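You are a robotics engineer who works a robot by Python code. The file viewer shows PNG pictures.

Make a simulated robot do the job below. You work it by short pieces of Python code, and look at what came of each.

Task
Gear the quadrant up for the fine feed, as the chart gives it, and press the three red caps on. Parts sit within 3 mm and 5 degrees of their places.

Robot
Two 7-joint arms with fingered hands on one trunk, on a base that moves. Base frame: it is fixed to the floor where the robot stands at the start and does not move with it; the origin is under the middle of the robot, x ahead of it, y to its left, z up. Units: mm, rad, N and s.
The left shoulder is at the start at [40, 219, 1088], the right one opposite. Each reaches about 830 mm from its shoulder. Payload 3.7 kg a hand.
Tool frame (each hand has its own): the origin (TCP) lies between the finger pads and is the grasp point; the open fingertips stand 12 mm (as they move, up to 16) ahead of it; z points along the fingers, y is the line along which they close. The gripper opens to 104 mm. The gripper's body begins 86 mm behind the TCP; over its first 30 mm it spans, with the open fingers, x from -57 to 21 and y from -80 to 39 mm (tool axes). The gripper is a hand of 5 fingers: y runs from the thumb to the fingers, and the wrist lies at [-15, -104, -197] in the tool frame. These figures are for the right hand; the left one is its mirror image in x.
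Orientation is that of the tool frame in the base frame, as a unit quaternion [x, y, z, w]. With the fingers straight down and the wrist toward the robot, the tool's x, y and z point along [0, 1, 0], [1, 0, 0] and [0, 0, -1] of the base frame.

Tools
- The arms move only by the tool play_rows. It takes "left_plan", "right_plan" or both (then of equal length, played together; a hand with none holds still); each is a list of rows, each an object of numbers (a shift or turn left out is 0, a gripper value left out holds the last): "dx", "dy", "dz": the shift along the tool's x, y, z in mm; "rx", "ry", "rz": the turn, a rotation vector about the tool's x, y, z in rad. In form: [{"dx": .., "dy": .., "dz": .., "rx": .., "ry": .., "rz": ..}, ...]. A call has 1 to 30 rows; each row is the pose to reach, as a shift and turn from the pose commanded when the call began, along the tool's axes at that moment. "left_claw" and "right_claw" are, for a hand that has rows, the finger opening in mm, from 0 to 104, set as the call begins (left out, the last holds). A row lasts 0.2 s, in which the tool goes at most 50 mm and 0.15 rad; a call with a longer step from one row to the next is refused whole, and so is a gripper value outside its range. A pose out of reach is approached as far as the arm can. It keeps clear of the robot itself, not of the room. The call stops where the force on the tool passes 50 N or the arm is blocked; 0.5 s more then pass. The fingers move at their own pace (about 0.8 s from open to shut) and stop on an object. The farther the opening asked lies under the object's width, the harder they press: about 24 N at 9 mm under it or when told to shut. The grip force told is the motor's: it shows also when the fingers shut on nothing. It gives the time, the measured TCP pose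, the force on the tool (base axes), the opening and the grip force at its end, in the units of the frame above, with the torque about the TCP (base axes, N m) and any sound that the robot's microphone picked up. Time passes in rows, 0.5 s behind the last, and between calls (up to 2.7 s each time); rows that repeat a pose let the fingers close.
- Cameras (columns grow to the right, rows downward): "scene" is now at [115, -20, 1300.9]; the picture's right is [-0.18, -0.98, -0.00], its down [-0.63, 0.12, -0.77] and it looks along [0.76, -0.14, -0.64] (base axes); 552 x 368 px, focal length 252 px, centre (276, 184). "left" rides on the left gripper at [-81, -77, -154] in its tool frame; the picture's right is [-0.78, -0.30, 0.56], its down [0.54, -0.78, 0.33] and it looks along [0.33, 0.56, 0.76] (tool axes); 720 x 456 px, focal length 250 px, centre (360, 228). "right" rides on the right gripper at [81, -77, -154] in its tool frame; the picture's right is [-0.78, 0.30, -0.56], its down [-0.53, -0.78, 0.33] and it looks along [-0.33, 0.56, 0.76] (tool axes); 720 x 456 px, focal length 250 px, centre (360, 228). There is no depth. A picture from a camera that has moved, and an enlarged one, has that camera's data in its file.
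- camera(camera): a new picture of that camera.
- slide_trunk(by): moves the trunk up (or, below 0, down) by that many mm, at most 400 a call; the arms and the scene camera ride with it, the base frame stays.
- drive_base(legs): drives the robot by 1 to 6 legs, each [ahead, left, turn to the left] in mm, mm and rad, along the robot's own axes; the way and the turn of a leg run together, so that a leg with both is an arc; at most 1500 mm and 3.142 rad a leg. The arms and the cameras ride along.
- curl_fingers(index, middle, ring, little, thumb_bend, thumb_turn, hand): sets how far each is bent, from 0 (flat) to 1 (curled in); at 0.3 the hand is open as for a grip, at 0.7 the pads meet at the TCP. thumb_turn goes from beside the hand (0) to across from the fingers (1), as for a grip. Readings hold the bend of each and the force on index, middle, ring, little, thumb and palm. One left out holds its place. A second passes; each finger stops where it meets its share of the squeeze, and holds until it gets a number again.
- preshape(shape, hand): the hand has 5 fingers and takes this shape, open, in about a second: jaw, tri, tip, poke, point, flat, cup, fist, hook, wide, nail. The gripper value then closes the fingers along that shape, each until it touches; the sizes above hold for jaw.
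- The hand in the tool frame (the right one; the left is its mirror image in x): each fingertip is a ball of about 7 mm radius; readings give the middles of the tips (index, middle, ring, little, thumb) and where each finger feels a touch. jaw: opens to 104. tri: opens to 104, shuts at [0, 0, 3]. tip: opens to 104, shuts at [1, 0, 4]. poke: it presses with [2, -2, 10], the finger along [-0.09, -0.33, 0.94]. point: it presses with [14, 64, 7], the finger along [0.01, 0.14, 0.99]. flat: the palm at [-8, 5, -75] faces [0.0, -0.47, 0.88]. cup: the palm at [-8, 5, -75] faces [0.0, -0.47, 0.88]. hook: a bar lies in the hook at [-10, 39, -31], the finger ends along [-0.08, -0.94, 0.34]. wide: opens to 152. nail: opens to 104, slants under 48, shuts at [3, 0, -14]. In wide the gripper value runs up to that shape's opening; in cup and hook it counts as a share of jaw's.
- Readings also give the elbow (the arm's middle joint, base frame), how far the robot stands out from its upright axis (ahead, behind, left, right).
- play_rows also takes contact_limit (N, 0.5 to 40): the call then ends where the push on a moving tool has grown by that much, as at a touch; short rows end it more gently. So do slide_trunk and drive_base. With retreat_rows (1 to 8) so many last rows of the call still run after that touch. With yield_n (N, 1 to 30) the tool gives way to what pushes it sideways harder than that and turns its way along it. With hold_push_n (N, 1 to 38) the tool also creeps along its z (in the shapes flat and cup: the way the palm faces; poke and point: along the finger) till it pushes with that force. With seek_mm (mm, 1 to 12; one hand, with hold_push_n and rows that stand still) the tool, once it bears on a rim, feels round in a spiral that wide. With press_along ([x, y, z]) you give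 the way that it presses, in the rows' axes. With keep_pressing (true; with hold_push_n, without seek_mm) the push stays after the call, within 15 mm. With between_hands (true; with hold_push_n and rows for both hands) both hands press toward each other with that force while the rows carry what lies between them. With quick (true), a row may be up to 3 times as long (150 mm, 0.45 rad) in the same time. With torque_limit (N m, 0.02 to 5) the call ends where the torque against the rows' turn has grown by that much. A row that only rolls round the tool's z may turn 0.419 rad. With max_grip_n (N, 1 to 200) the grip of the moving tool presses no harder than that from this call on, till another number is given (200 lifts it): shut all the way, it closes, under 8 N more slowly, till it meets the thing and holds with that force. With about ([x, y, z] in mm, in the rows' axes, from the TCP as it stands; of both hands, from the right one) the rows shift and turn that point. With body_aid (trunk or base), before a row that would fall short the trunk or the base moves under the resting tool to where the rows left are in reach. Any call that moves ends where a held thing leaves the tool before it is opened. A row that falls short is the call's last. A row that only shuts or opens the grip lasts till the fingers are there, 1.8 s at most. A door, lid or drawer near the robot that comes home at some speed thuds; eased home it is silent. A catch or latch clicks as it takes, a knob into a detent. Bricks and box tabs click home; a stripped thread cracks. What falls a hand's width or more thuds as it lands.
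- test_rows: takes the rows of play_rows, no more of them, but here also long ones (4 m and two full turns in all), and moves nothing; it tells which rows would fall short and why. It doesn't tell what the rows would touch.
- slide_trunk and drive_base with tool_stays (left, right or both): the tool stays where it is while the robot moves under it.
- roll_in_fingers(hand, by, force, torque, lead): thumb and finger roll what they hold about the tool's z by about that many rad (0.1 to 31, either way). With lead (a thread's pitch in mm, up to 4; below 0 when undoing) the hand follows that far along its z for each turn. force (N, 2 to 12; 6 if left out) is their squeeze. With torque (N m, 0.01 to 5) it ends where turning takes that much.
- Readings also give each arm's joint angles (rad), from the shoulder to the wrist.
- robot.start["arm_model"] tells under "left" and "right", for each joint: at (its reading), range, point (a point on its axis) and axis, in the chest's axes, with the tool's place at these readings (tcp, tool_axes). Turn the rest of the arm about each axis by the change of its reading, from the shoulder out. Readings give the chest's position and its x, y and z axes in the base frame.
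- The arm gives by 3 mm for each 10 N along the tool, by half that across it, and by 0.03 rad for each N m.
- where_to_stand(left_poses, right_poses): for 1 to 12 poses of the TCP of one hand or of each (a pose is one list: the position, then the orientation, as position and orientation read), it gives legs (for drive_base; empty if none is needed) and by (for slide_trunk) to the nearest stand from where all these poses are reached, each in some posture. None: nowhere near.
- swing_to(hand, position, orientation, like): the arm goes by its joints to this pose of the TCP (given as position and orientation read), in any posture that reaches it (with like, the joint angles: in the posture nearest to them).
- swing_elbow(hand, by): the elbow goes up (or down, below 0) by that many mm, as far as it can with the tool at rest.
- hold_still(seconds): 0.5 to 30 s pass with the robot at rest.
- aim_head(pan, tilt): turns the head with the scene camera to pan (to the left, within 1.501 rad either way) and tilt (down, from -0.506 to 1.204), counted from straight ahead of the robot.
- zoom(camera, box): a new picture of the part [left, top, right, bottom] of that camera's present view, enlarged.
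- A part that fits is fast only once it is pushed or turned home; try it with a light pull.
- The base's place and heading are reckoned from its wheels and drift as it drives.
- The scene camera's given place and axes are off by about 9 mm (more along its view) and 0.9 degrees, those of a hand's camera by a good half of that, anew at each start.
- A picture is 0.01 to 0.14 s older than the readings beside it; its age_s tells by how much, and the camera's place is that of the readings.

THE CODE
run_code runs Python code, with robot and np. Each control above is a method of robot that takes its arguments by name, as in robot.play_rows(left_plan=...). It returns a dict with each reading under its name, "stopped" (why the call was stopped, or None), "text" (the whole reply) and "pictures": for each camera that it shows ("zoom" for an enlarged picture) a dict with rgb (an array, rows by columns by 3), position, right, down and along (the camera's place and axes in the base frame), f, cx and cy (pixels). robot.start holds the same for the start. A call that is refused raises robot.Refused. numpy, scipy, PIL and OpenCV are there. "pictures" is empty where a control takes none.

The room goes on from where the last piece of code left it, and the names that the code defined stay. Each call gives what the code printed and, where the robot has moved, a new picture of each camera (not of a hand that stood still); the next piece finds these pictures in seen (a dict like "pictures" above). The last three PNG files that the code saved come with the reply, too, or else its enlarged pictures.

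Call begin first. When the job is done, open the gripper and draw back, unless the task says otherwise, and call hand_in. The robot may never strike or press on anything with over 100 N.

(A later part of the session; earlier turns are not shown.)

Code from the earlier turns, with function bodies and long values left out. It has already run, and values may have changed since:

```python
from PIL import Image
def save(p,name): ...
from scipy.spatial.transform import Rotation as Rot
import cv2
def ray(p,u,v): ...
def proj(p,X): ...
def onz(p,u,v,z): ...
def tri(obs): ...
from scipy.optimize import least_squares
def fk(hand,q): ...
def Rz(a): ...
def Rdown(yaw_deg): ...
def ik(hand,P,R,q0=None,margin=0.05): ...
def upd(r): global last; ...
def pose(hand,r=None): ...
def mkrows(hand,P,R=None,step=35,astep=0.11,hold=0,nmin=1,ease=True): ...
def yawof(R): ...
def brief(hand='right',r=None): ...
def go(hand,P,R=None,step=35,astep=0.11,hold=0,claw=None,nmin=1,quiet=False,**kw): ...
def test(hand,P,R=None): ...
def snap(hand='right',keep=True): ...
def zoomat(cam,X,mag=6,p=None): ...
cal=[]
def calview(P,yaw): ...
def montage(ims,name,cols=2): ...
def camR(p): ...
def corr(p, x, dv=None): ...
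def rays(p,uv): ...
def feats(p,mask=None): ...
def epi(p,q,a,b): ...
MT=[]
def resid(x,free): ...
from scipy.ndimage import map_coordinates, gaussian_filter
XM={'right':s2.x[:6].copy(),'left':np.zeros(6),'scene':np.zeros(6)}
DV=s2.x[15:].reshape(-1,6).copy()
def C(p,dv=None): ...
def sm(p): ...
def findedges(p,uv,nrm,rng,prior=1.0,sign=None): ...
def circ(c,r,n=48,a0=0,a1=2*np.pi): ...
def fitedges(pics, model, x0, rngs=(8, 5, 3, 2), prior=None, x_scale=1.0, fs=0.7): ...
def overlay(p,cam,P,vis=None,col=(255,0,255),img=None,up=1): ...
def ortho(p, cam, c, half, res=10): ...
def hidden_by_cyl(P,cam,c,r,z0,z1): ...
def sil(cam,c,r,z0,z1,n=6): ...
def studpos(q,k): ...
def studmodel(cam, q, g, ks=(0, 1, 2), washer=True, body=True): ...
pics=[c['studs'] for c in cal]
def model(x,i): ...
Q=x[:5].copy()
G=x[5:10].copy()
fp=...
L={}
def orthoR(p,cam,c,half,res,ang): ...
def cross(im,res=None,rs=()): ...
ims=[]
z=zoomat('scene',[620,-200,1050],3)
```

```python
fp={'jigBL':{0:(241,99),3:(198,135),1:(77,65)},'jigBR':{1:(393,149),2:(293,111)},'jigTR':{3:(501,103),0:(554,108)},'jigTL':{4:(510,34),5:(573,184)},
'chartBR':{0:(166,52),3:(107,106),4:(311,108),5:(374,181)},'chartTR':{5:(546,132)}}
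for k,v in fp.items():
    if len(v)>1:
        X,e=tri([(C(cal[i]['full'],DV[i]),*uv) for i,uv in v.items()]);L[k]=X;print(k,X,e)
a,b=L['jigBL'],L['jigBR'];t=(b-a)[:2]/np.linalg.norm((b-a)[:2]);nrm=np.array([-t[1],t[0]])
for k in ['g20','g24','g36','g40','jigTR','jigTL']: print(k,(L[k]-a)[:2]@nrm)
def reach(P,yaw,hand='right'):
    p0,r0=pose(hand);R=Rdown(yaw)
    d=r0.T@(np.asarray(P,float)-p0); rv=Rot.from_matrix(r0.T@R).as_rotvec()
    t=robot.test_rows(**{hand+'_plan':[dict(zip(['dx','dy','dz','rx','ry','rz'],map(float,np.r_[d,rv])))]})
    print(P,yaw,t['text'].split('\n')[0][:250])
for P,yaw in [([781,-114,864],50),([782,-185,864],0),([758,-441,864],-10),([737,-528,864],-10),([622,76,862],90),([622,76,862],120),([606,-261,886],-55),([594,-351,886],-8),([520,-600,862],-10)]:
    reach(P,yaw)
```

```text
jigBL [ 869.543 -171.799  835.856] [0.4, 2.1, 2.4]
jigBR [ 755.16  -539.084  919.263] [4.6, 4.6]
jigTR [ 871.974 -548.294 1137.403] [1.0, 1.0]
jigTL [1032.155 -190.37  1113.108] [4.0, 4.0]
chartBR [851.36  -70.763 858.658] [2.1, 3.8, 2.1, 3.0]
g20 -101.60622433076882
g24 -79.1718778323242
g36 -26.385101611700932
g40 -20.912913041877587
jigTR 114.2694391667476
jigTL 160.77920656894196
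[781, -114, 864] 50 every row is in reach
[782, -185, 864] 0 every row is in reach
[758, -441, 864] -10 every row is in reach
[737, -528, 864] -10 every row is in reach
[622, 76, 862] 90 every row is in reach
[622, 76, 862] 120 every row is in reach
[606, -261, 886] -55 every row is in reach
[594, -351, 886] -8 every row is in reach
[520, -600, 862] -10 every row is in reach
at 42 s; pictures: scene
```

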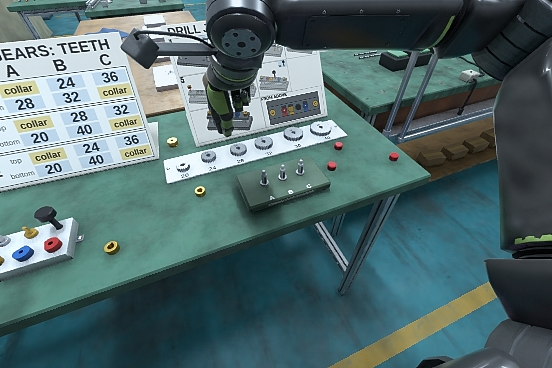

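```python
for k in ['jigBL','jigBR','chartBR']:
    print(k,[onz(C(cal[i]['full'],DV[i]),*uv,851).round(0) for i,uv in fp[k].items()])
upd(robot.play_rows(right_plan=[{}],right_claw=60))
for k in ['g20','g24','g36','g40']: L[k][2]=865
L['col1'][2]=862
CV={}
def closeview(P,yaw,names,mag=6):
    go('right',P,Rdown(yaw),hold=2)
    upd(robot.hold_still(seconds=0.5))
    p=snap()
    for nm in names:
        CV.setdefault(nm,[]).append(zoomat('right',L[nm],mag,p))
    return p
closeview([720,-160,960],-8,['g20','g24','col1'],5)
closeview([730,-200,950],-50,['g20','g24'],5)
closeview([720,-110,950],40,['g20','g24','col1'],5)
montage([z['rgb'] for z in CV['g20']+CV['g24']+CV['col1']],'m1.png',3)
```

```text
jigBL [array([ 854., -175.,  851.]), array([ 860., -174.,  851.]), array([ 854., -173.,  851.])]
jigBR [array([ 808., -631.,  851.]), array([ 794., -603.,  851.])]
chartBR [array([857., -69., 851.]), array([861., -70., 851.]), array([862., -65., 851.]), array([855., -65., 851.])]
right p [ 721.  -160.3  960. ] yaw -8.2 z-ax [-0.2  0.1] F [0.1, -0.3, 0.5] T [0.0, -0.01, 0.01] gap 59.9 grip 0.0 stop None
right p [ 729.8 -198.8  949.5] yaw -50.0 z-ax [ 0.  -0.1] F [-0.4, 0.8, -0.1] T [0.01, 0.02, -0.01] gap 59.9 grip 0.1 stop None
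right p [ 718.8 -110.   950.3] yaw 40.5 z-ax [0.  0.1] F [0.4, 0.2, 0.1] T [-0.02, 0.02, 0.01] gap 59.9 grip 0.0 stop None
at 51 s; pictures: scene, right
```

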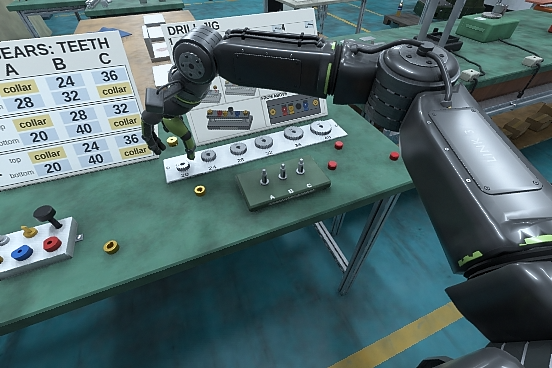

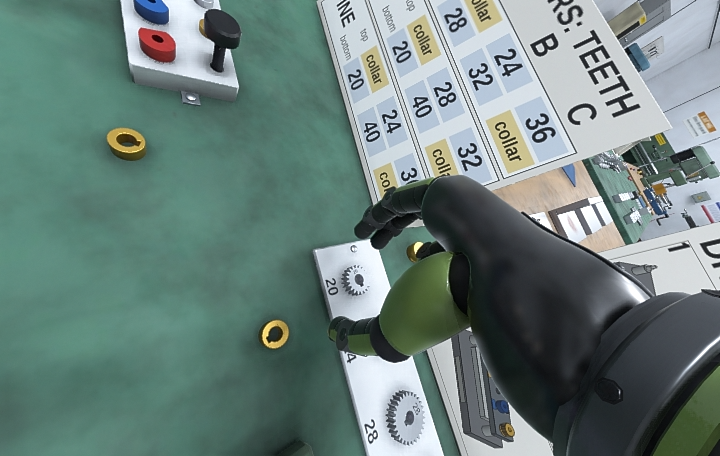

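View /workdir/runs/start0/m1.png

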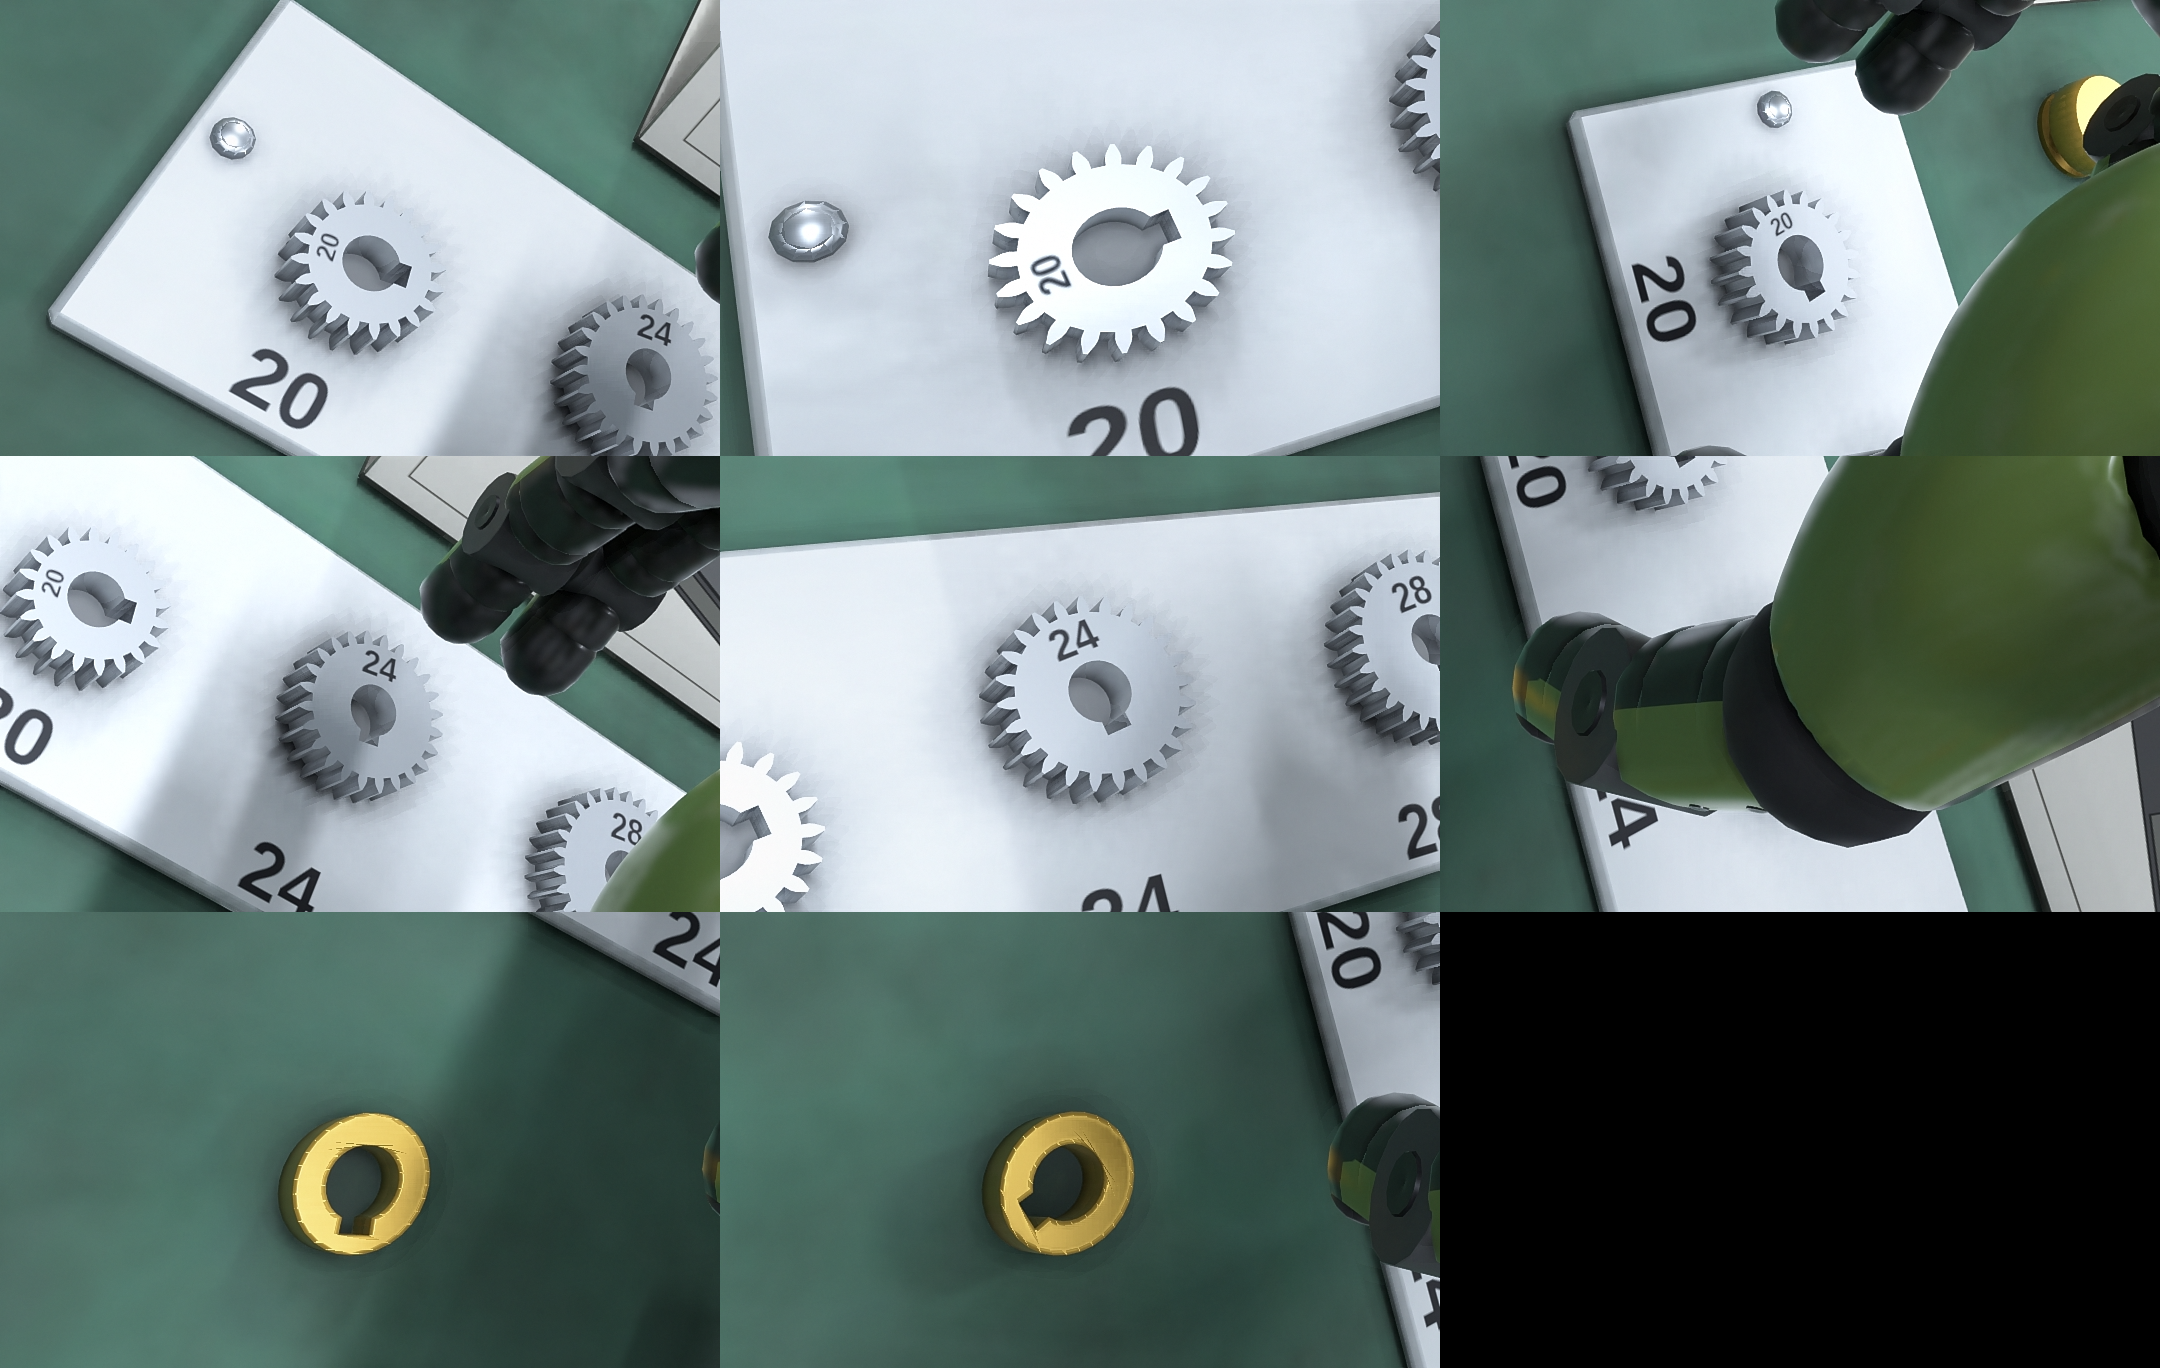

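```python
b20=[(370,262),(397,246),(361,261)];b24=[(373,251),(380,235)];bc=[(361,270),(345,270)]
X,e=tri([(C(p),*uv) for p,uv in zip(CV['g20'],b20)]);print(X,e)
X2,e=tri([(C(p),*uv) for p,uv in zip(CV['g24'][:2],b24)]);print(X2,e)
X3,e=tri([(C(p),*uv) for p,uv in zip(CV['col1'],bc)]);print(X3,e)
zt=X[2]
ims=[]
for p,uv,z in [(CV['g20'][1],b20[1],zt),(CV['g24'][1],b24[1],zt),(CV['col1'][0],bc[0],zt-3),(CV['col1'][1],bc[1],zt-3)]:
    c=onz(C(p),*uv,z);print(c)
    ims.append(cross(ortho(p,C(p),c,21,15),15,[6,12,16.5,19.5]))
montage(ims,'m1.png',2)
```

```text
[ 775.664 -119.403  870.387] [1.1, 0.6, 0.7]
[ 780.214 -190.345  867.308] [0.2, 0.2]
[ 673.01  -128.001  868.579] [0.4, 0.4]
[ 776.038 -119.877  870.387]
[ 779.705 -189.171  870.387]
[ 672.905 -127.926  867.387]
[ 673.536 -128.508  867.387]
at 51 s; pictures: m1.png
```

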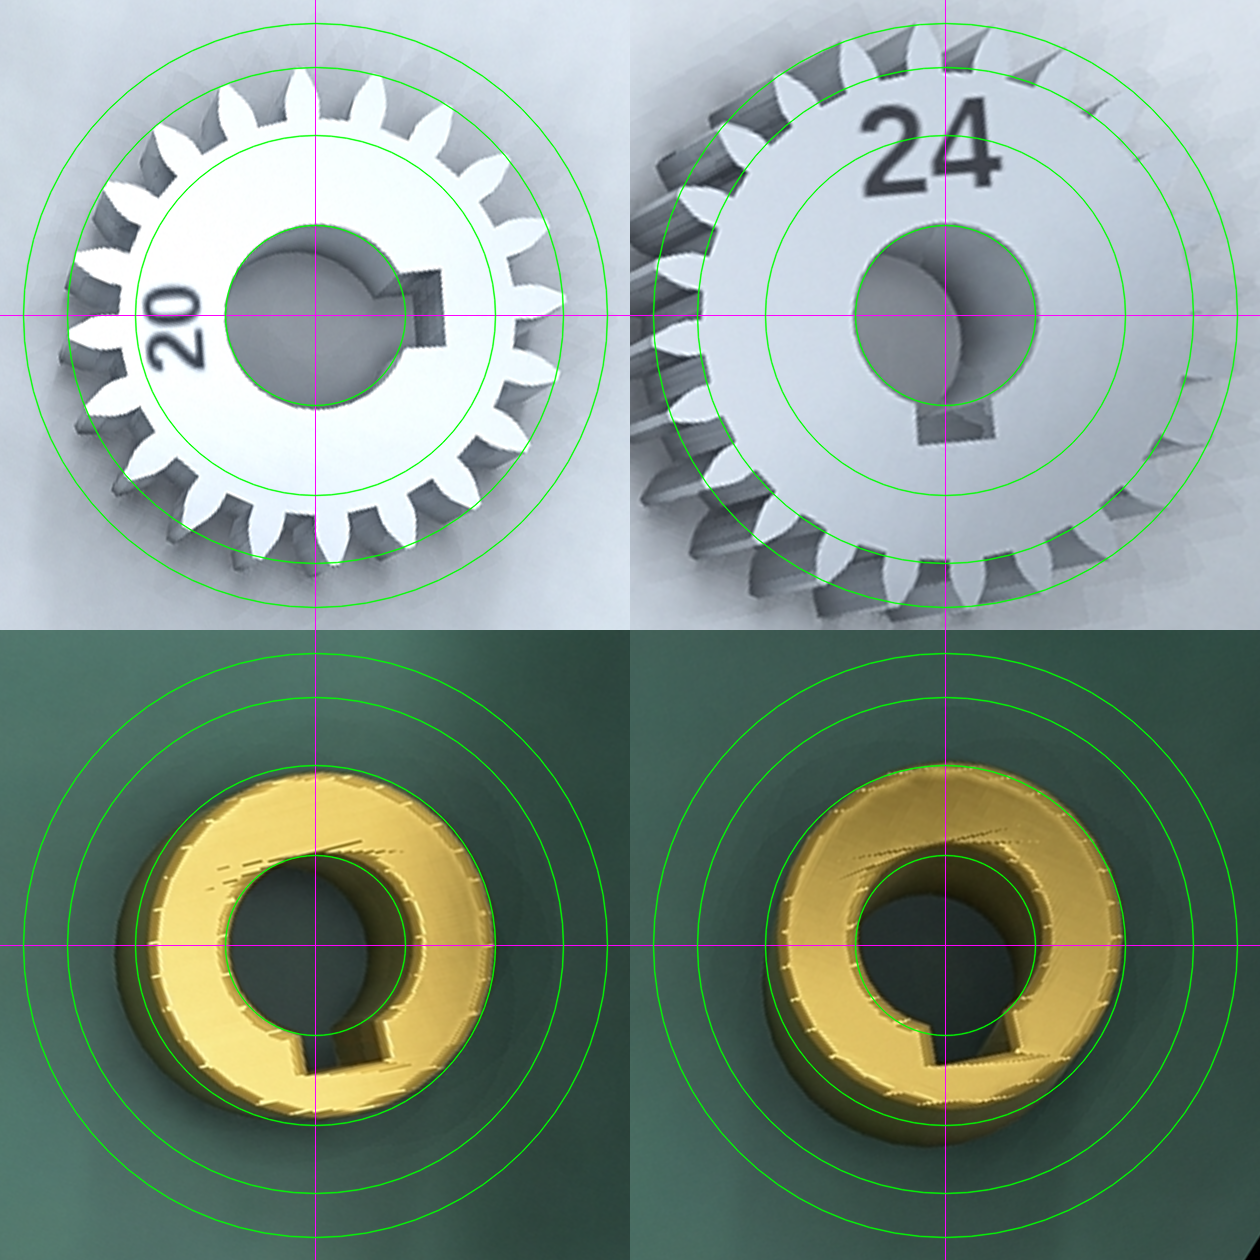

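```python
PH={20:0.0,24:0.0,36:0.0,40:0.0}
def outline(N,rb=6.2,kw=2.6,kd=8.5,th=2.03,ph=None,ro=11.3):
    P=[];T=[];K=[]
    a0=np.arcsin(kw/rb)+0.12
    for a in np.linspace(a0,2*np.pi-a0,44): P.append((rb*np.cos(a),rb*np.sin(a)));T.append((-np.sin(a),np.cos(a)));K.append(0)
    for x in np.linspace(6.3,kd-0.4,6):
        for s_ in(-1,1): P.append((x,s_*kw));T.append((1,0));K.append(1)
    for y in np.linspace(-kw+0.5,kw-0.5,8): P.append((kd,y));T.append((0,1));K.append(1)
    if N==0:
        for a in np.linspace(0,2*np.pi,80,endpoint=False): P.append((ro*np.cos(a),ro*np.sin(a)));T.append((-np.sin(a),np.cos(a)));K.append(2)
    else:
        ph=PH[N] if ph is None else ph
        r=0.75*N;rbase=r*np.cos(np.radians(20));inv=lambda a:np.tan(a)-a
        half=lambda q: th/2/r+inv(np.radians(20))-inv(np.arccos(min(1,rbase/q)))
        for k in range(N):
            ac=(k+ph)*2*np.pi/N
            for s_ in(-1,1):
                for q in (r-1.1,r-0.1,r+0.9):
                    f=lambda q:np.array([q*np.cos(ac+s_*half(q)),q*np.sin(ac+s_*half(q))])
                    P.append(f(q));t=f(q+.01)-f(q);T.append(t/np.linalg.norm(t));K.append(2)
            a=ac+np.pi/N;q=r-1.875
            for da in(-0.5/q,0.5/q): P.append((q*np.cos(a+da),q*np.sin(a+da)));T.append((-np.sin(a),np.cos(a)));K.append(3)
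    P=np.c_[np.array(P),np.zeros(len(P))];T=np.c_[np.array(T),np.zeros(len(T))]
    return P,T,np.array(K)
def place(x,P,T):
    R=Rot.from_rotvec([x[4],x[5],0]).as_matrix()@Rz(x[3]) if len(x)>4 else Rz(x[3])
    return P@R.T+x[:3],T@R.T
def fitshape(p,N,x0,sh0):
    def model(x,i):
        P,T,K=outline(N,*x[4:9]);P,T=place(x[:4],P,T)
        return C(p),P,T,np.ones(len(P),bool)
    x,med,n,s=fitedges([p],model,np.r_[x0,sh0],rngs=(5,3,2,2),x_scale=[1,1,1,.05,.3,.3,.3,.3,.1])
    print(N,x[:3],np.degrees(x[3]).round(2),x[4:],med,n)
    return x,overlay(p,*model(x,0)[:2],up=1)
xa,i1=fitshape(CV['g20'][1],20,[776,-119.9,870.4,np.radians(-86.5)],[6.2,2.6,8.5,2.03,0])
xb,i2=fitshape(CV['g24'][1],24,[779.7,-189.2,870.4,np.radians(184.5)],[6.2,2.6,8.5,2.03,0])
c=onz(C(CV['g20'][0]),*b20[0],870.4);xc,i3=fitshape(CV['g20'][0],20,[*c,np.radians(-86.5)],[6.2,2.6,8.5,2.03,0])
c=onz(C(CV['g20'][2]),*b20[2],870.4);xd,i4=fitshape(CV['g20'][2],20,[*c,np.radians(-86.5)],[6.2,2.6,8.5,2.03,0])
montage([i1,i2,i3,i4],'m1.png')
```

```text
20 [ 775.731 -119.86   871.665] -85.85 [ 6.151  2.538  8.382  1.959 -0.002] 0.10069772568217056 224
24 [ 779.348 -188.474  872.152] 184.9 [ 6.157  2.547  8.363  1.942 -0.002] 0.09316726391298649 236
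20 [ 772.92  -118.756  873.372] -85.88 [ 6.154  2.516  8.373  1.967 -0.006] 0.09029451549983641 200
20 [ 774.112 -119.298  873.476] -85.96 [ 6.144  2.516  8.356  1.948 -0.005] 0.08840930765130446 219
at 51 s; pictures: m1.png
```

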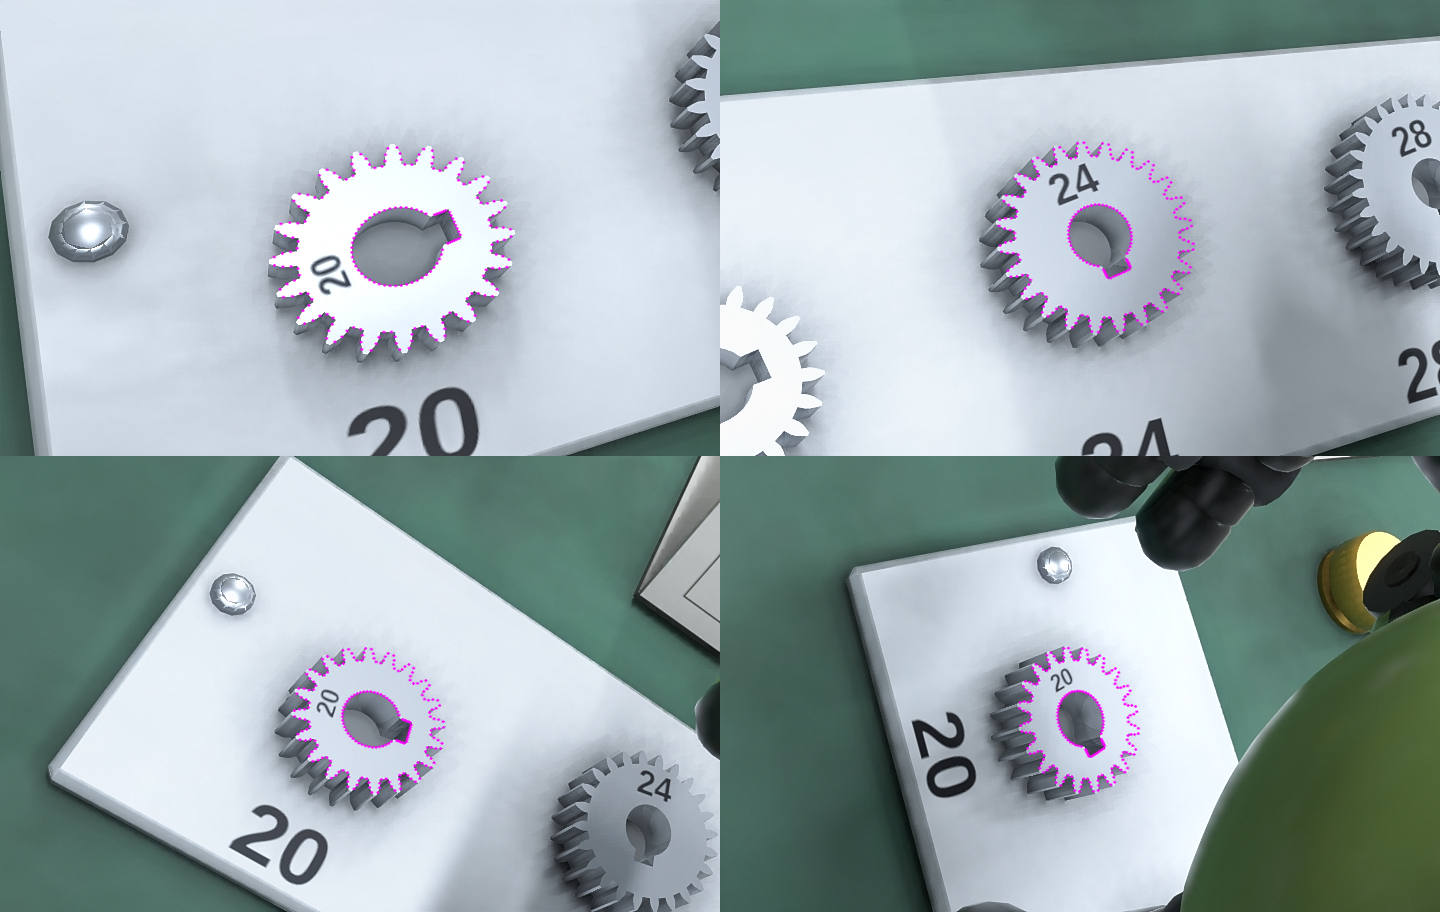

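```python
L['g20']=np.array([775.3,-119.6,871]);L['g24']=np.array([779.6,-189,871]);L['col1']=np.array([673,-128,868.])
L['g36']=np.array([752,-435,871.]);L['g40']=np.array([732,-522,871.]);L['cap3']=onz(C(cal[0]['full'],DV[0]),432,368,868);print(L['cap3'])
go('right',[700,-300,990],Rdown(-20))
p1=closeview([700,-470,970],-30,['g36','g40','cap2'],4)
p2=closeview([690,-540,960],-70,['g40','cap2'],4)
p3=closeview([620,-540,970],-20,['g36','g40','cap1','cap2','cap3'],4)
montage([z['rgb'] for z in CV['g36']+CV['g40'][:2]],'m1.png',2)
montage([z['rgb'] for z in CV['cap1']+CV['cap2'][1:]+CV['cap3']],'m2.png',2)
montage([p1['rgb'],p2['rgb']],'m3.png',2)
```

```text
[ 532.942 -607.088  868.   ]
right p [ 700.4 -299.8  991.5] yaw -20.1 z-ax [ 0.2 -0.1] F [-0.2, -0.4, -0.4] T [-0.03, -0.02, 0.02] gap 59.9 grip 0.1 stop None
right p [ 698.3 -471.8  968.1] yaw -29.9 z-ax [-0.3 -0. ] F [0.4, -0.2, -0.1] T [-0.01, -0.03, 0.01] gap 59.9 grip 0.0 stop None
right p [ 690.6 -538.8  960.6] yaw -69.9 z-ax [-0.2 -0.2] F [-0.1, -0.5, 0.4] T [0.0, -0.01, 0.02] gap 59.9 grip 0.1 stop None
right p [ 619.  -539.5  969.4] yaw -20.0 z-ax [0.4 0. ] F [-0.3, -0.6, -0.5] T [-0.01, 0.02, 0.0] gap 59.9 grip 0.1 stop None
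at 62 s; pictures: scene, right, m1.png, m2.png, m3.png
```

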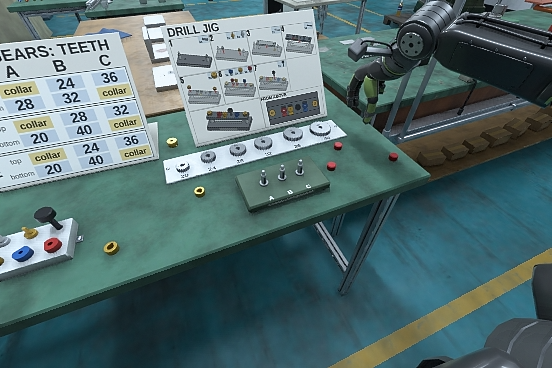

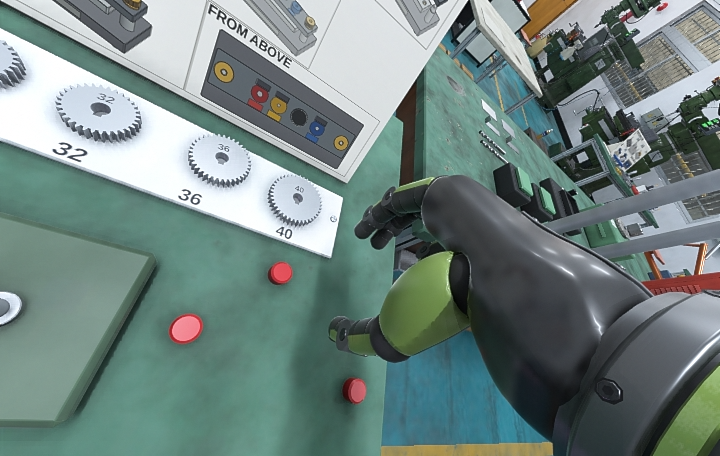

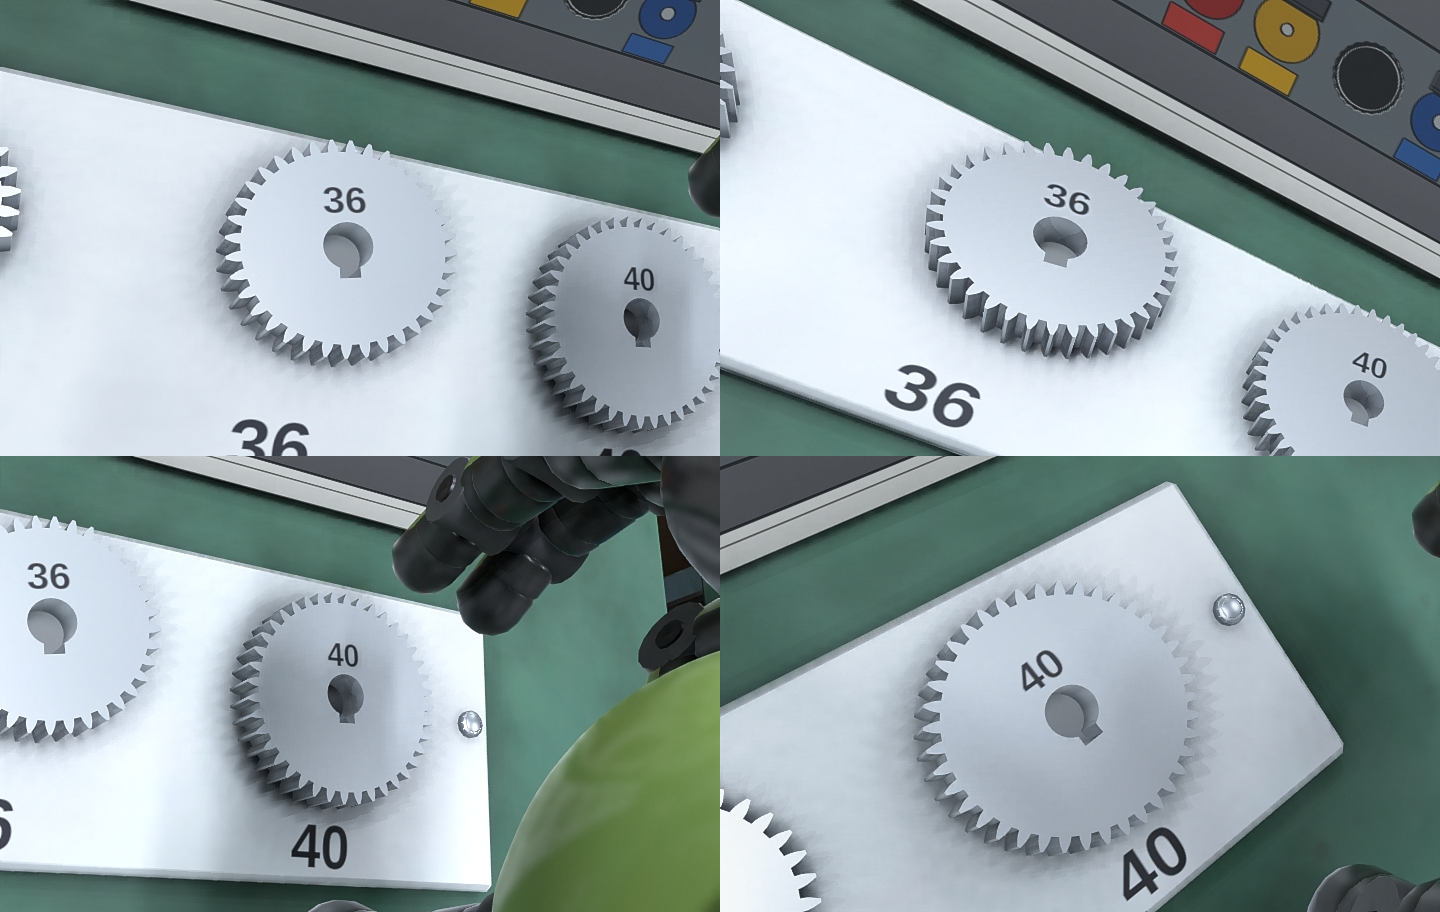

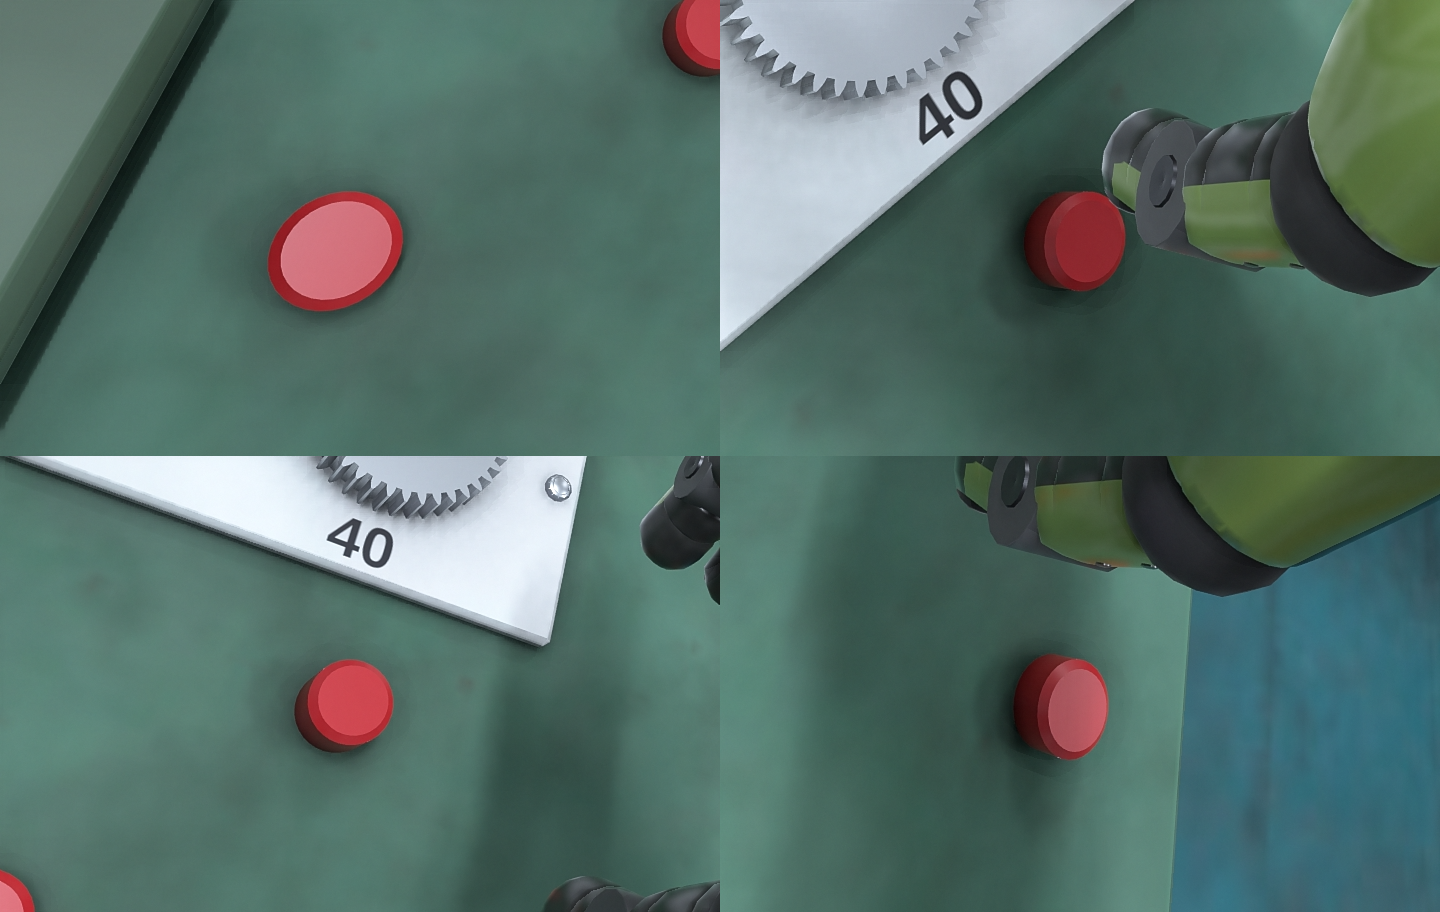

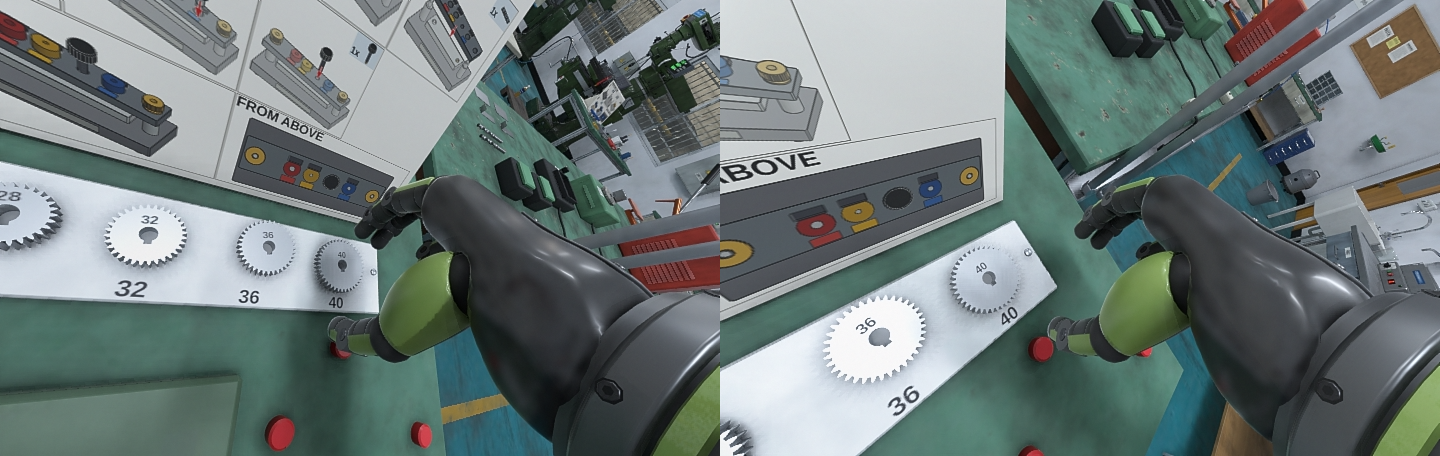

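```python
SH=dict(rb=6.15,kw=2.53,kd=8.37,th=1.96)
def edgescore(p,cam,P,T):
    uv=proj(cam,P);t=proj(cam,P+0.05*T)-uv;t/=np.linalg.norm(t,axis=1,keepdims=True);n=np.stack([t[:,1],-t[:,0]],1)
    im=sm(p)
    f=lambda q:np.stack([map_coordinates(im[k],[q[:,1]-.5,q[:,0]-.5],order=1,mode='nearest') for k in range(3)],-1)
    return np.sqrt(np.linalg.norm(f(uv+1.2*n)-f(uv-1.2*n),axis=1)).mean()
def fitbore(p,c,th,cam=None):
    cam=cam or C(p)
    P0,T0,K=outline(0,**SH);m=K<2
    best=max((edgescore(p,cam,*place(np.r_[c,t],P0[K==1],T0[K==1])),t) for t in th+np.radians(np.arange(-12,12,1.)))
    def model(x,i):
        P,T=place(np.r_[x[0],x[1],c[2],x[2]],P0[m],T0[m]);return cam,P,T,np.ones(len(P),bool)
    x,med,n,s=fitedges([p],model,[c[0],c[1],best[1]],rngs=(5,3,2),x_scale=[1,1,.05])
    return np.r_[x[0],x[1],c[2],x[2]]
ims=[]
for N,p,uv in [(36,CV['g36'][0],(348,246)),(36,CV['g36'][1],(340,240)),(40,CV['g40'][0],(345,238)),(40,CV['g40'][1],(352,255))]:
    x=fitbore(p,onz(C(p),*uv,871),np.radians(180))
    sc=[]
    for ph in np.arange(-.5,.5,.05):
        P,T,K=outline(N,ph=ph,**SH);sc.append(edgescore(p,C(p),*place(x,P[K==2],T[K==2])))
    ph=np.arange(-.5,.5,.05)[np.argmax(sc)];print(x,ph)
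    xx,im=fitshape(p,N,x,[6.15,2.53,8.37,1.96,ph]);ims.append(im)
montage(ims,'m1.png')
print([onz(C(p),*uv,856) for p,uv in [(p2,(283,200)),(p3,(347,183)),(p2,(0,315)),(p1,(0,130))]])
```

```text
[ 749.407 -434.07   871.       3.197] -0.5
36 [ 748.529 -433.219  873.982] 183.15 [ 6.148  2.554  8.366  1.953 -0.49 ] 0.11105283833984396 331
[ 748.904 -433.346  871.       3.2  ] -0.5
36 [ 746.81  -433.406  874.053] 183.31 [ 6.134  2.55   8.375  1.958 -0.51 ] 0.09966822340106564 347
[ 730.379 -519.04   871.       3.083] -0.5
40 [ 729.641 -516.874  874.433] 176.77 [ 6.121  2.529  8.345  1.936 -0.492] 0.12568463699396062 367
[ 728.116 -519.347  871.       3.086] -0.5
40 [ 728.284 -518.355  874.017] 176.77 [ 6.154  2.526  8.36   1.933 -0.5  ] 0.0912977897372457 377
[array([ 784.753, -594.431,  856.   ]), array([ 788.781, -592.681,  856.   ]), array([ 817.482, -389.292,  856.   ]), array([ 835.124, -244.653,  856.   ])]
at 62 s; pictures: m1.png
```

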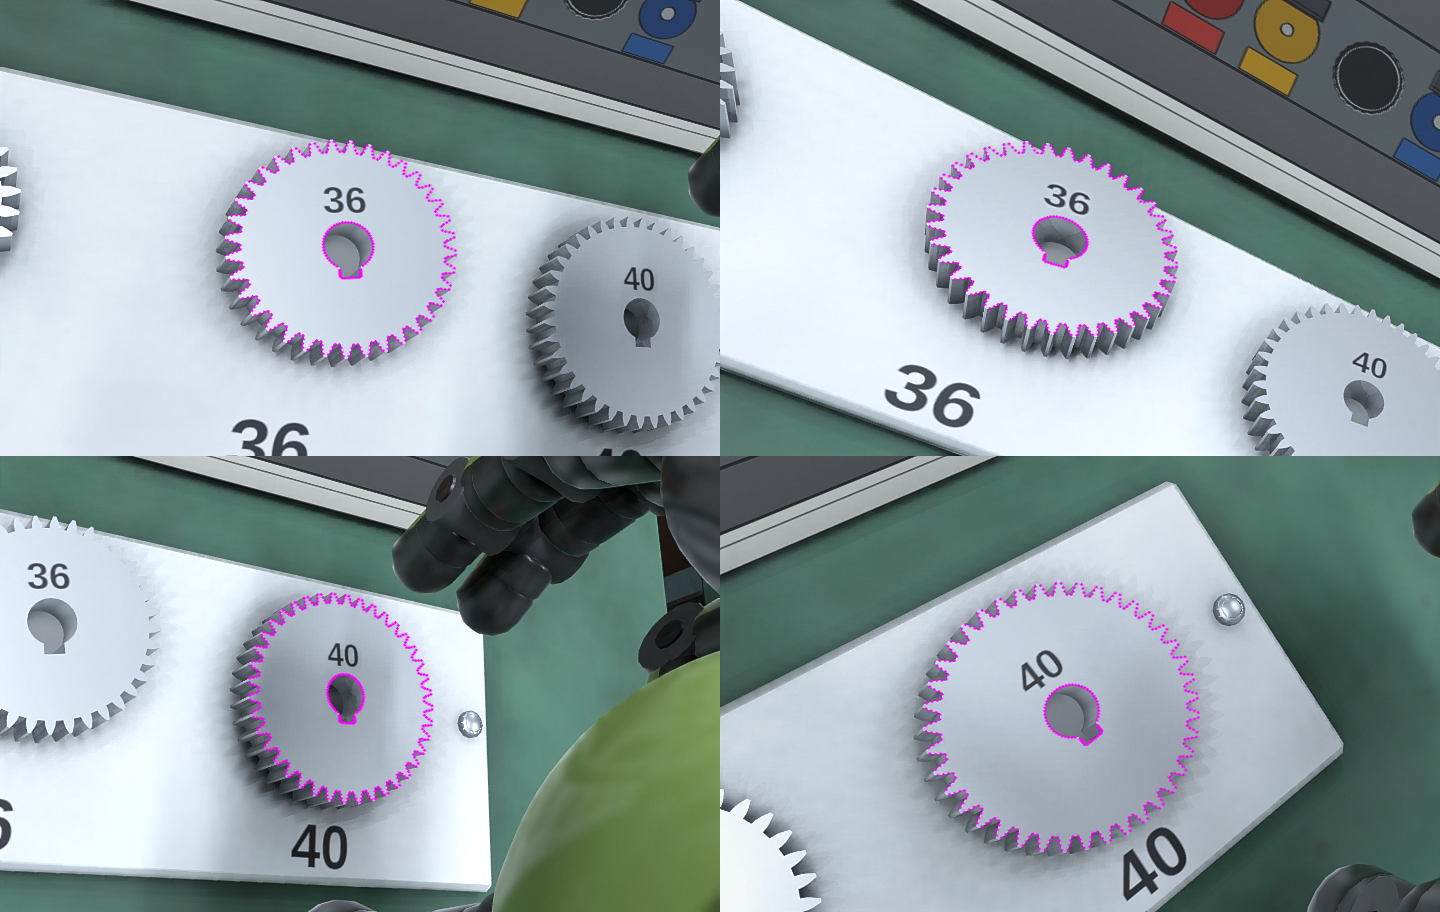

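```python
PH[36]=0.5;PH[40]=0.5
OUT={N:outline(N,**SH) for N in (20,24,36,40)}
def fitgear(p,N,x0,cam=None,tilt=False,rngs=(5,3,2,2),vis=None,tiltsig=0.2,zsig=None):
    cam=cam or C(p);P0,T0,K=OUT[N]
    def model(x,i):
        P,T=place(x,P0,T0);return cam,P,T,(np.ones(len(P),bool) if vis is None else vis(P,cam))
    x0=np.array(x0,float)
    x0=np.r_[x0[:4],x0[4:6] if len(x0)>4 else [0,0]] if tilt else x0[:4]
    pr=lambda x:np.r_[(x[4:]-x0[4:])/tiltsig*0.3,[(x[2]-x0[2])/zsig*0.3] if zsig else []]
    x,med,n,s=fitedges([p],model,x0,rngs=rngs,x_scale=[1,1,1,.05,.05,.05][:len(x0)],prior=pr)
    return x,med,n,model(x,0)
def findgear(p,N,c,th,cam=None,span=4,dth=3):
    # coarse search over x,y (at given z) and angle
    cam=cam or C(p);P0,T0,K=OUT[N];m=K<2
    best=max((edgescore(p,cam,*place(np.r_[c[0]+dx,c[1]+dy,c[2],th],P0[m],T0[m])),dx,dy) for dx in np.arange(-span,span+.1,.4) for dy in np.arange(-span,span+.1,.4))
    c=np.array([c[0]+best[1],c[1]+best[2],c[2]])
    x=fitbore(p,c,th,cam) if dth>3 else np.r_[c,th]
    b=max((edgescore(p,cam,*place(np.r_[x[:3]+(cam['position']-x[:3])*dz/(cam['position'][2]-x[2]),x[3]+t],P0,T0)),t,dz) for t in np.radians(np.arange(-3,3.1,.5)) for dz in (-4,-2,0,2,4))
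    x[3]+=b[1];x[:3]+=(cam['position']-x[:3])*b[2]/(cam['position'][2]-x[2])
    return x
GP={20:np.array([774.5,-119.3,873,np.radians(-85.9)]),24:np.array([779,-188.5,873,np.radians(184.9)]),36:np.array([747.7,-433.3,874,np.radians(183.2)]),40:np.array([729,-517.6,874,np.radians(176.8)])}
obsG=[]
lst=[(20,CV['g20'][0],6),(20,CV['g20'][1],7),(20,CV['g20'][2],8),(24,CV['g24'][0],6),(24,CV['g24'][1],7),(36,CV['g36'][0],9),(36,CV['g36'][1],11),(40,CV['g40'][0],9),(40,CV['g40'][1],10),(40,CV['g40'][2],11),
(20,cal[0]['g20'],0),(20,cal[3]['g20'],3),(20,cal[4]['g20'],4),(20,cal[5]['g20'],5),(36,cal[2]['g36'],2),(40,cal[2]['g36'],2),(36,cal[1]['g36'],1),(40,cal[1]['g36'],1),(36,cal[3]['g36'],3),(36,cal[5]['g36'],5)]
for N,p,vi in lst:
    x=findgear(p,N,GP[N][:3],GP[N][3]);x,med,n,m=fitgear(p,N,x,rngs=(3,2,2),tilt=True)
    print(N,vi,x[:3],np.degrees(x[3:]).round(2),round(med,2),n)
    if med<0.2: obsG.append((N,p,vi,x))
```

```text
20 6 [ 773.1   -118.835  873.005] [-86.    -0.26  -0.43] 0.1 200
20 7 [ 775.734 -119.864  871.639] [-85.9   -0.09  -0.08] 0.1 224
20 8 [ 774.4   -119.336  873.077] [-85.99   0.15  -0.26] 0.09 219
24 6 [ 776.473 -187.473  873.552] [184.83  -0.1   -0.2 ] 0.09 256
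24 7 [ 779.38  -188.556  871.968] [184.9   -0.17  -0.13] 0.09 235
36 9 [ 748.609 -433.293  873.725] [183.27  -0.2   -0.29] 0.1 332
36 11 [ 747.026 -433.4    873.741] [183.18  -0.06  -0.22] 0.08 347
40 9 [ 729.742 -517.152  873.999] [176.9   -0.24  -0.29] 0.12 366
40 10 [ 728.274 -518.411  873.843] [176.8   -0.19  -0.19] 0.09 377
40 11 [ 727.934 -517.191  873.933] [176.8   -0.02  -0.1 ] 0.09 380
20 0 [ 773.453 -119.306  871.959] [-86.    -0.16   0.04] 0.1 223
20 3 [ 774.724 -118.079  874.755] [-86.07  -0.26  -0.26] 0.12 215
20 4 [ 772.913 -117.881  873.364] [-85.91  -0.06   0.02] 0.14 224
20 5 [ 773.894 -118.493  873.114] [-85.86   0.26  -0.19] 0.15 223
36 2 [ 749.505 -433.339  875.454] [183.21  -0.26  -0.11] 0.1 344
40 2 [ 730.54  -516.829  876.092] [176.88  -0.16  -0.08] 0.11 376
36 1 [ 749.438 -433.11   875.053] [183.22  -0.1   -0.2 ] 0.12 348
40 1 [ 730.345 -516.504  875.484] [176.84  -0.07  -0.25] 0.17 383
36 3 [ 748.926 -432.29   877.208] [183.25  -0.06  -0.34] 0.15 349
36 5 [ 748.42  -434.196  873.231] [183.28   0.14  -0.27] 0.11 344
at 62 s; pictures: none, as the robot has not moved
```

```python
def fitstuds(p,q0,cam=None,ks=(0,1,2),rngs=(6,4,2,2),washer=True,body=True,vis=None,fixz=False):
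    cam=cam or C(p)
    def model(x,i):
        P,T,V=studmodel(cam,np.r_[x[:4],Q[4]],G,ks,washer,body)
        if vis is not None: V=V&vis(P,cam)
        return cam,P,T,V
    pr=lambda x:np.r_[(x[3]-q0[3])/0.004*0.3,(x[2]-q0[2])/(0.05 if fixz else 3)*0.3]
    x,med,n,s=fitedges([p],model,q0[:4],rngs=rngs,x_scale=[1,1,1,.02],prior=pr)
    return x,med,n,model(x,0)
obsS=[]
for i in range(6):
    x,med,n,m=fitstuds(pics[i],np.r_[Q[:3]-DV[i][:3],Q[3]],ks=(0,1) if i==4 else (0,1,2));print(i,x,med,n);obsS.append((pics[i],i,x))
def incam(p,X): c=C(p);return camR(c).T@(X-c['position'])
MG=[(N,p,vi,incam(p,x[:3]),camR(C(p)).T@Rot.from_rotvec([x[4],x[5],0]).apply([0,0,1.])) for N,p,vi,x in obsG]
MS=[(p,vi,[incam(p,studpos(np.r_[x,Q[4]],k)) for k in (0,2)]) for p,vi,x in obsS]
Ns=[20,24,36,40]
def ba(x):
    xm=x[:6];gp=x[6:14].reshape(4,2);gz=x[14];sg=x[15];ss=x[16];sp=x[17:21].reshape(2,2);sz=x[21];dv=x[22:].reshape(-1,6)
    out=[]
    def add(cam,X,m,sc):
        y=camR(cam).T@(X-cam['position']);u=m/np.linalg.norm(m)
        out.append((y-(y@u)*u)/0.08);out.append([(y@u-np.linalg.norm(m)*sc)/0.5])
    for N,p,vi,m,nn in MG:
        cam=corr(p,xm,dv[vi]);add(cam,np.r_[gp[Ns.index(N)],gz],m,sg);out.append((camR(cam)@nn)[:2]/0.002)
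    for p,vi,ms in MS:
        cam=corr(p,xm,dv[vi])
        for k in range(2): add(cam,np.r_[sp[k],sz],ms[k],ss)
    P=[corr(c['full'],xm,d) for c,d in zip(cal,dv)]
    out+=[epi(P[i],P[j],a,b)/0.6 for i,j,a,b in MT]
    out.append((dv/np.array([.7,.7,.7,.0015,.0015,.0015])).ravel());out.append(xm[:3]/3);out.append([(sg-1)/0.004])
    return np.concatenate(out)
x0=np.r_[XM['right'],np.array([GP[N][:2] for N in Ns]).ravel(),873,1,1,studpos(Q,0)[:2],studpos(Q,2)[:2],Q[2],np.zeros(72)]
s=least_squares(ba,x0,loss='soft_l1',f_scale=1.5,x_scale=np.r_[1,1,1,.003,.003,.003,np.ones(9),.003,.003,np.ones(5),np.tile([1,1,1,.003,.003,.003],12)],max_nfev=40)
xb=s.x;cov=np.linalg.inv(s.jac.T@s.jac);sd=np.sqrt(np.diag(cov))
print(xb[:3],xb[3:6]*1000,sd[:3],sd[3:6]*1000);print(xb[6:22],sd[6:22]);print(xb[22:].reshape(-1,6)*[1,1,1,1e3,1e3,1e3]);print(np.linalg.norm(xb[17:19]-xb[19:21])/2)
```

```text
0 [ 599.544 -306.922  914.643   -0.14 ] 0.20512031894544108 240
1 [ 600.481 -305.861  916.123   -0.142] 0.20916825928911537 236
2 [ 599.473 -305.396  915.992   -0.142] 0.30547901652478704 228
3 [ 600.103 -306.292  916.166   -0.141] 0.3330391399634512 231
4 [ 599.039 -305.942  916.172   -0.139] 0.22582167068522907 162
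5 [ 599.895 -305.938  914.395   -0.142] 0.2379402043511189 229
[ 1.36  -2.295  1.963] [-4.658  5.557  1.565] [1.904 1.19  2.567] [1.292 0.938 1.597]
[ 774.917 -120.346  778.002 -189.095  747.558 -435.403  727.982 -519.097  873.817    1.       0.985  605.46  -261.198  592.083 -350.28   919.705] [0.668 0.64  0.619 0.616 0.579 0.579 0.648 0.627 3.395 0.002 0.002 0.426 0.407 0.418 0.409 3.402]
[[-0.275  0.531  0.274  2.83  -3.082  0.706]
 [-0.256  0.365  0.073 -0.326  1.813 -0.024]
 [ 0.161 -0.605 -1.1    0.659  1.775 -0.341]
 [-0.079 -0.222 -1.333  0.042  0.592 -0.037]
 [ 0.403 -0.768 -0.506  2.885 -1.911  0.116]
 [-0.326  0.42   0.471  0.528  0.253 -0.454]
 [ 1.619 -0.26   0.447  0.653  0.038  0.487]
 [-0.616  0.773  1.473 -0.453  0.268 -0.392]
 [-0.088  0.143  0.492 -0.22   0.214  0.097]
 [-0.46  -0.789 -0.08   0.425  1.479 -0.826]
 [ 0.617  0.152 -0.279 -0.038  0.468  0.182]
 [-0.003  0.123 -0.089 -0.82  -0.157  0.477]]
45.04066182948347
at 62 s; pictures: none, as the robot has not moved
```

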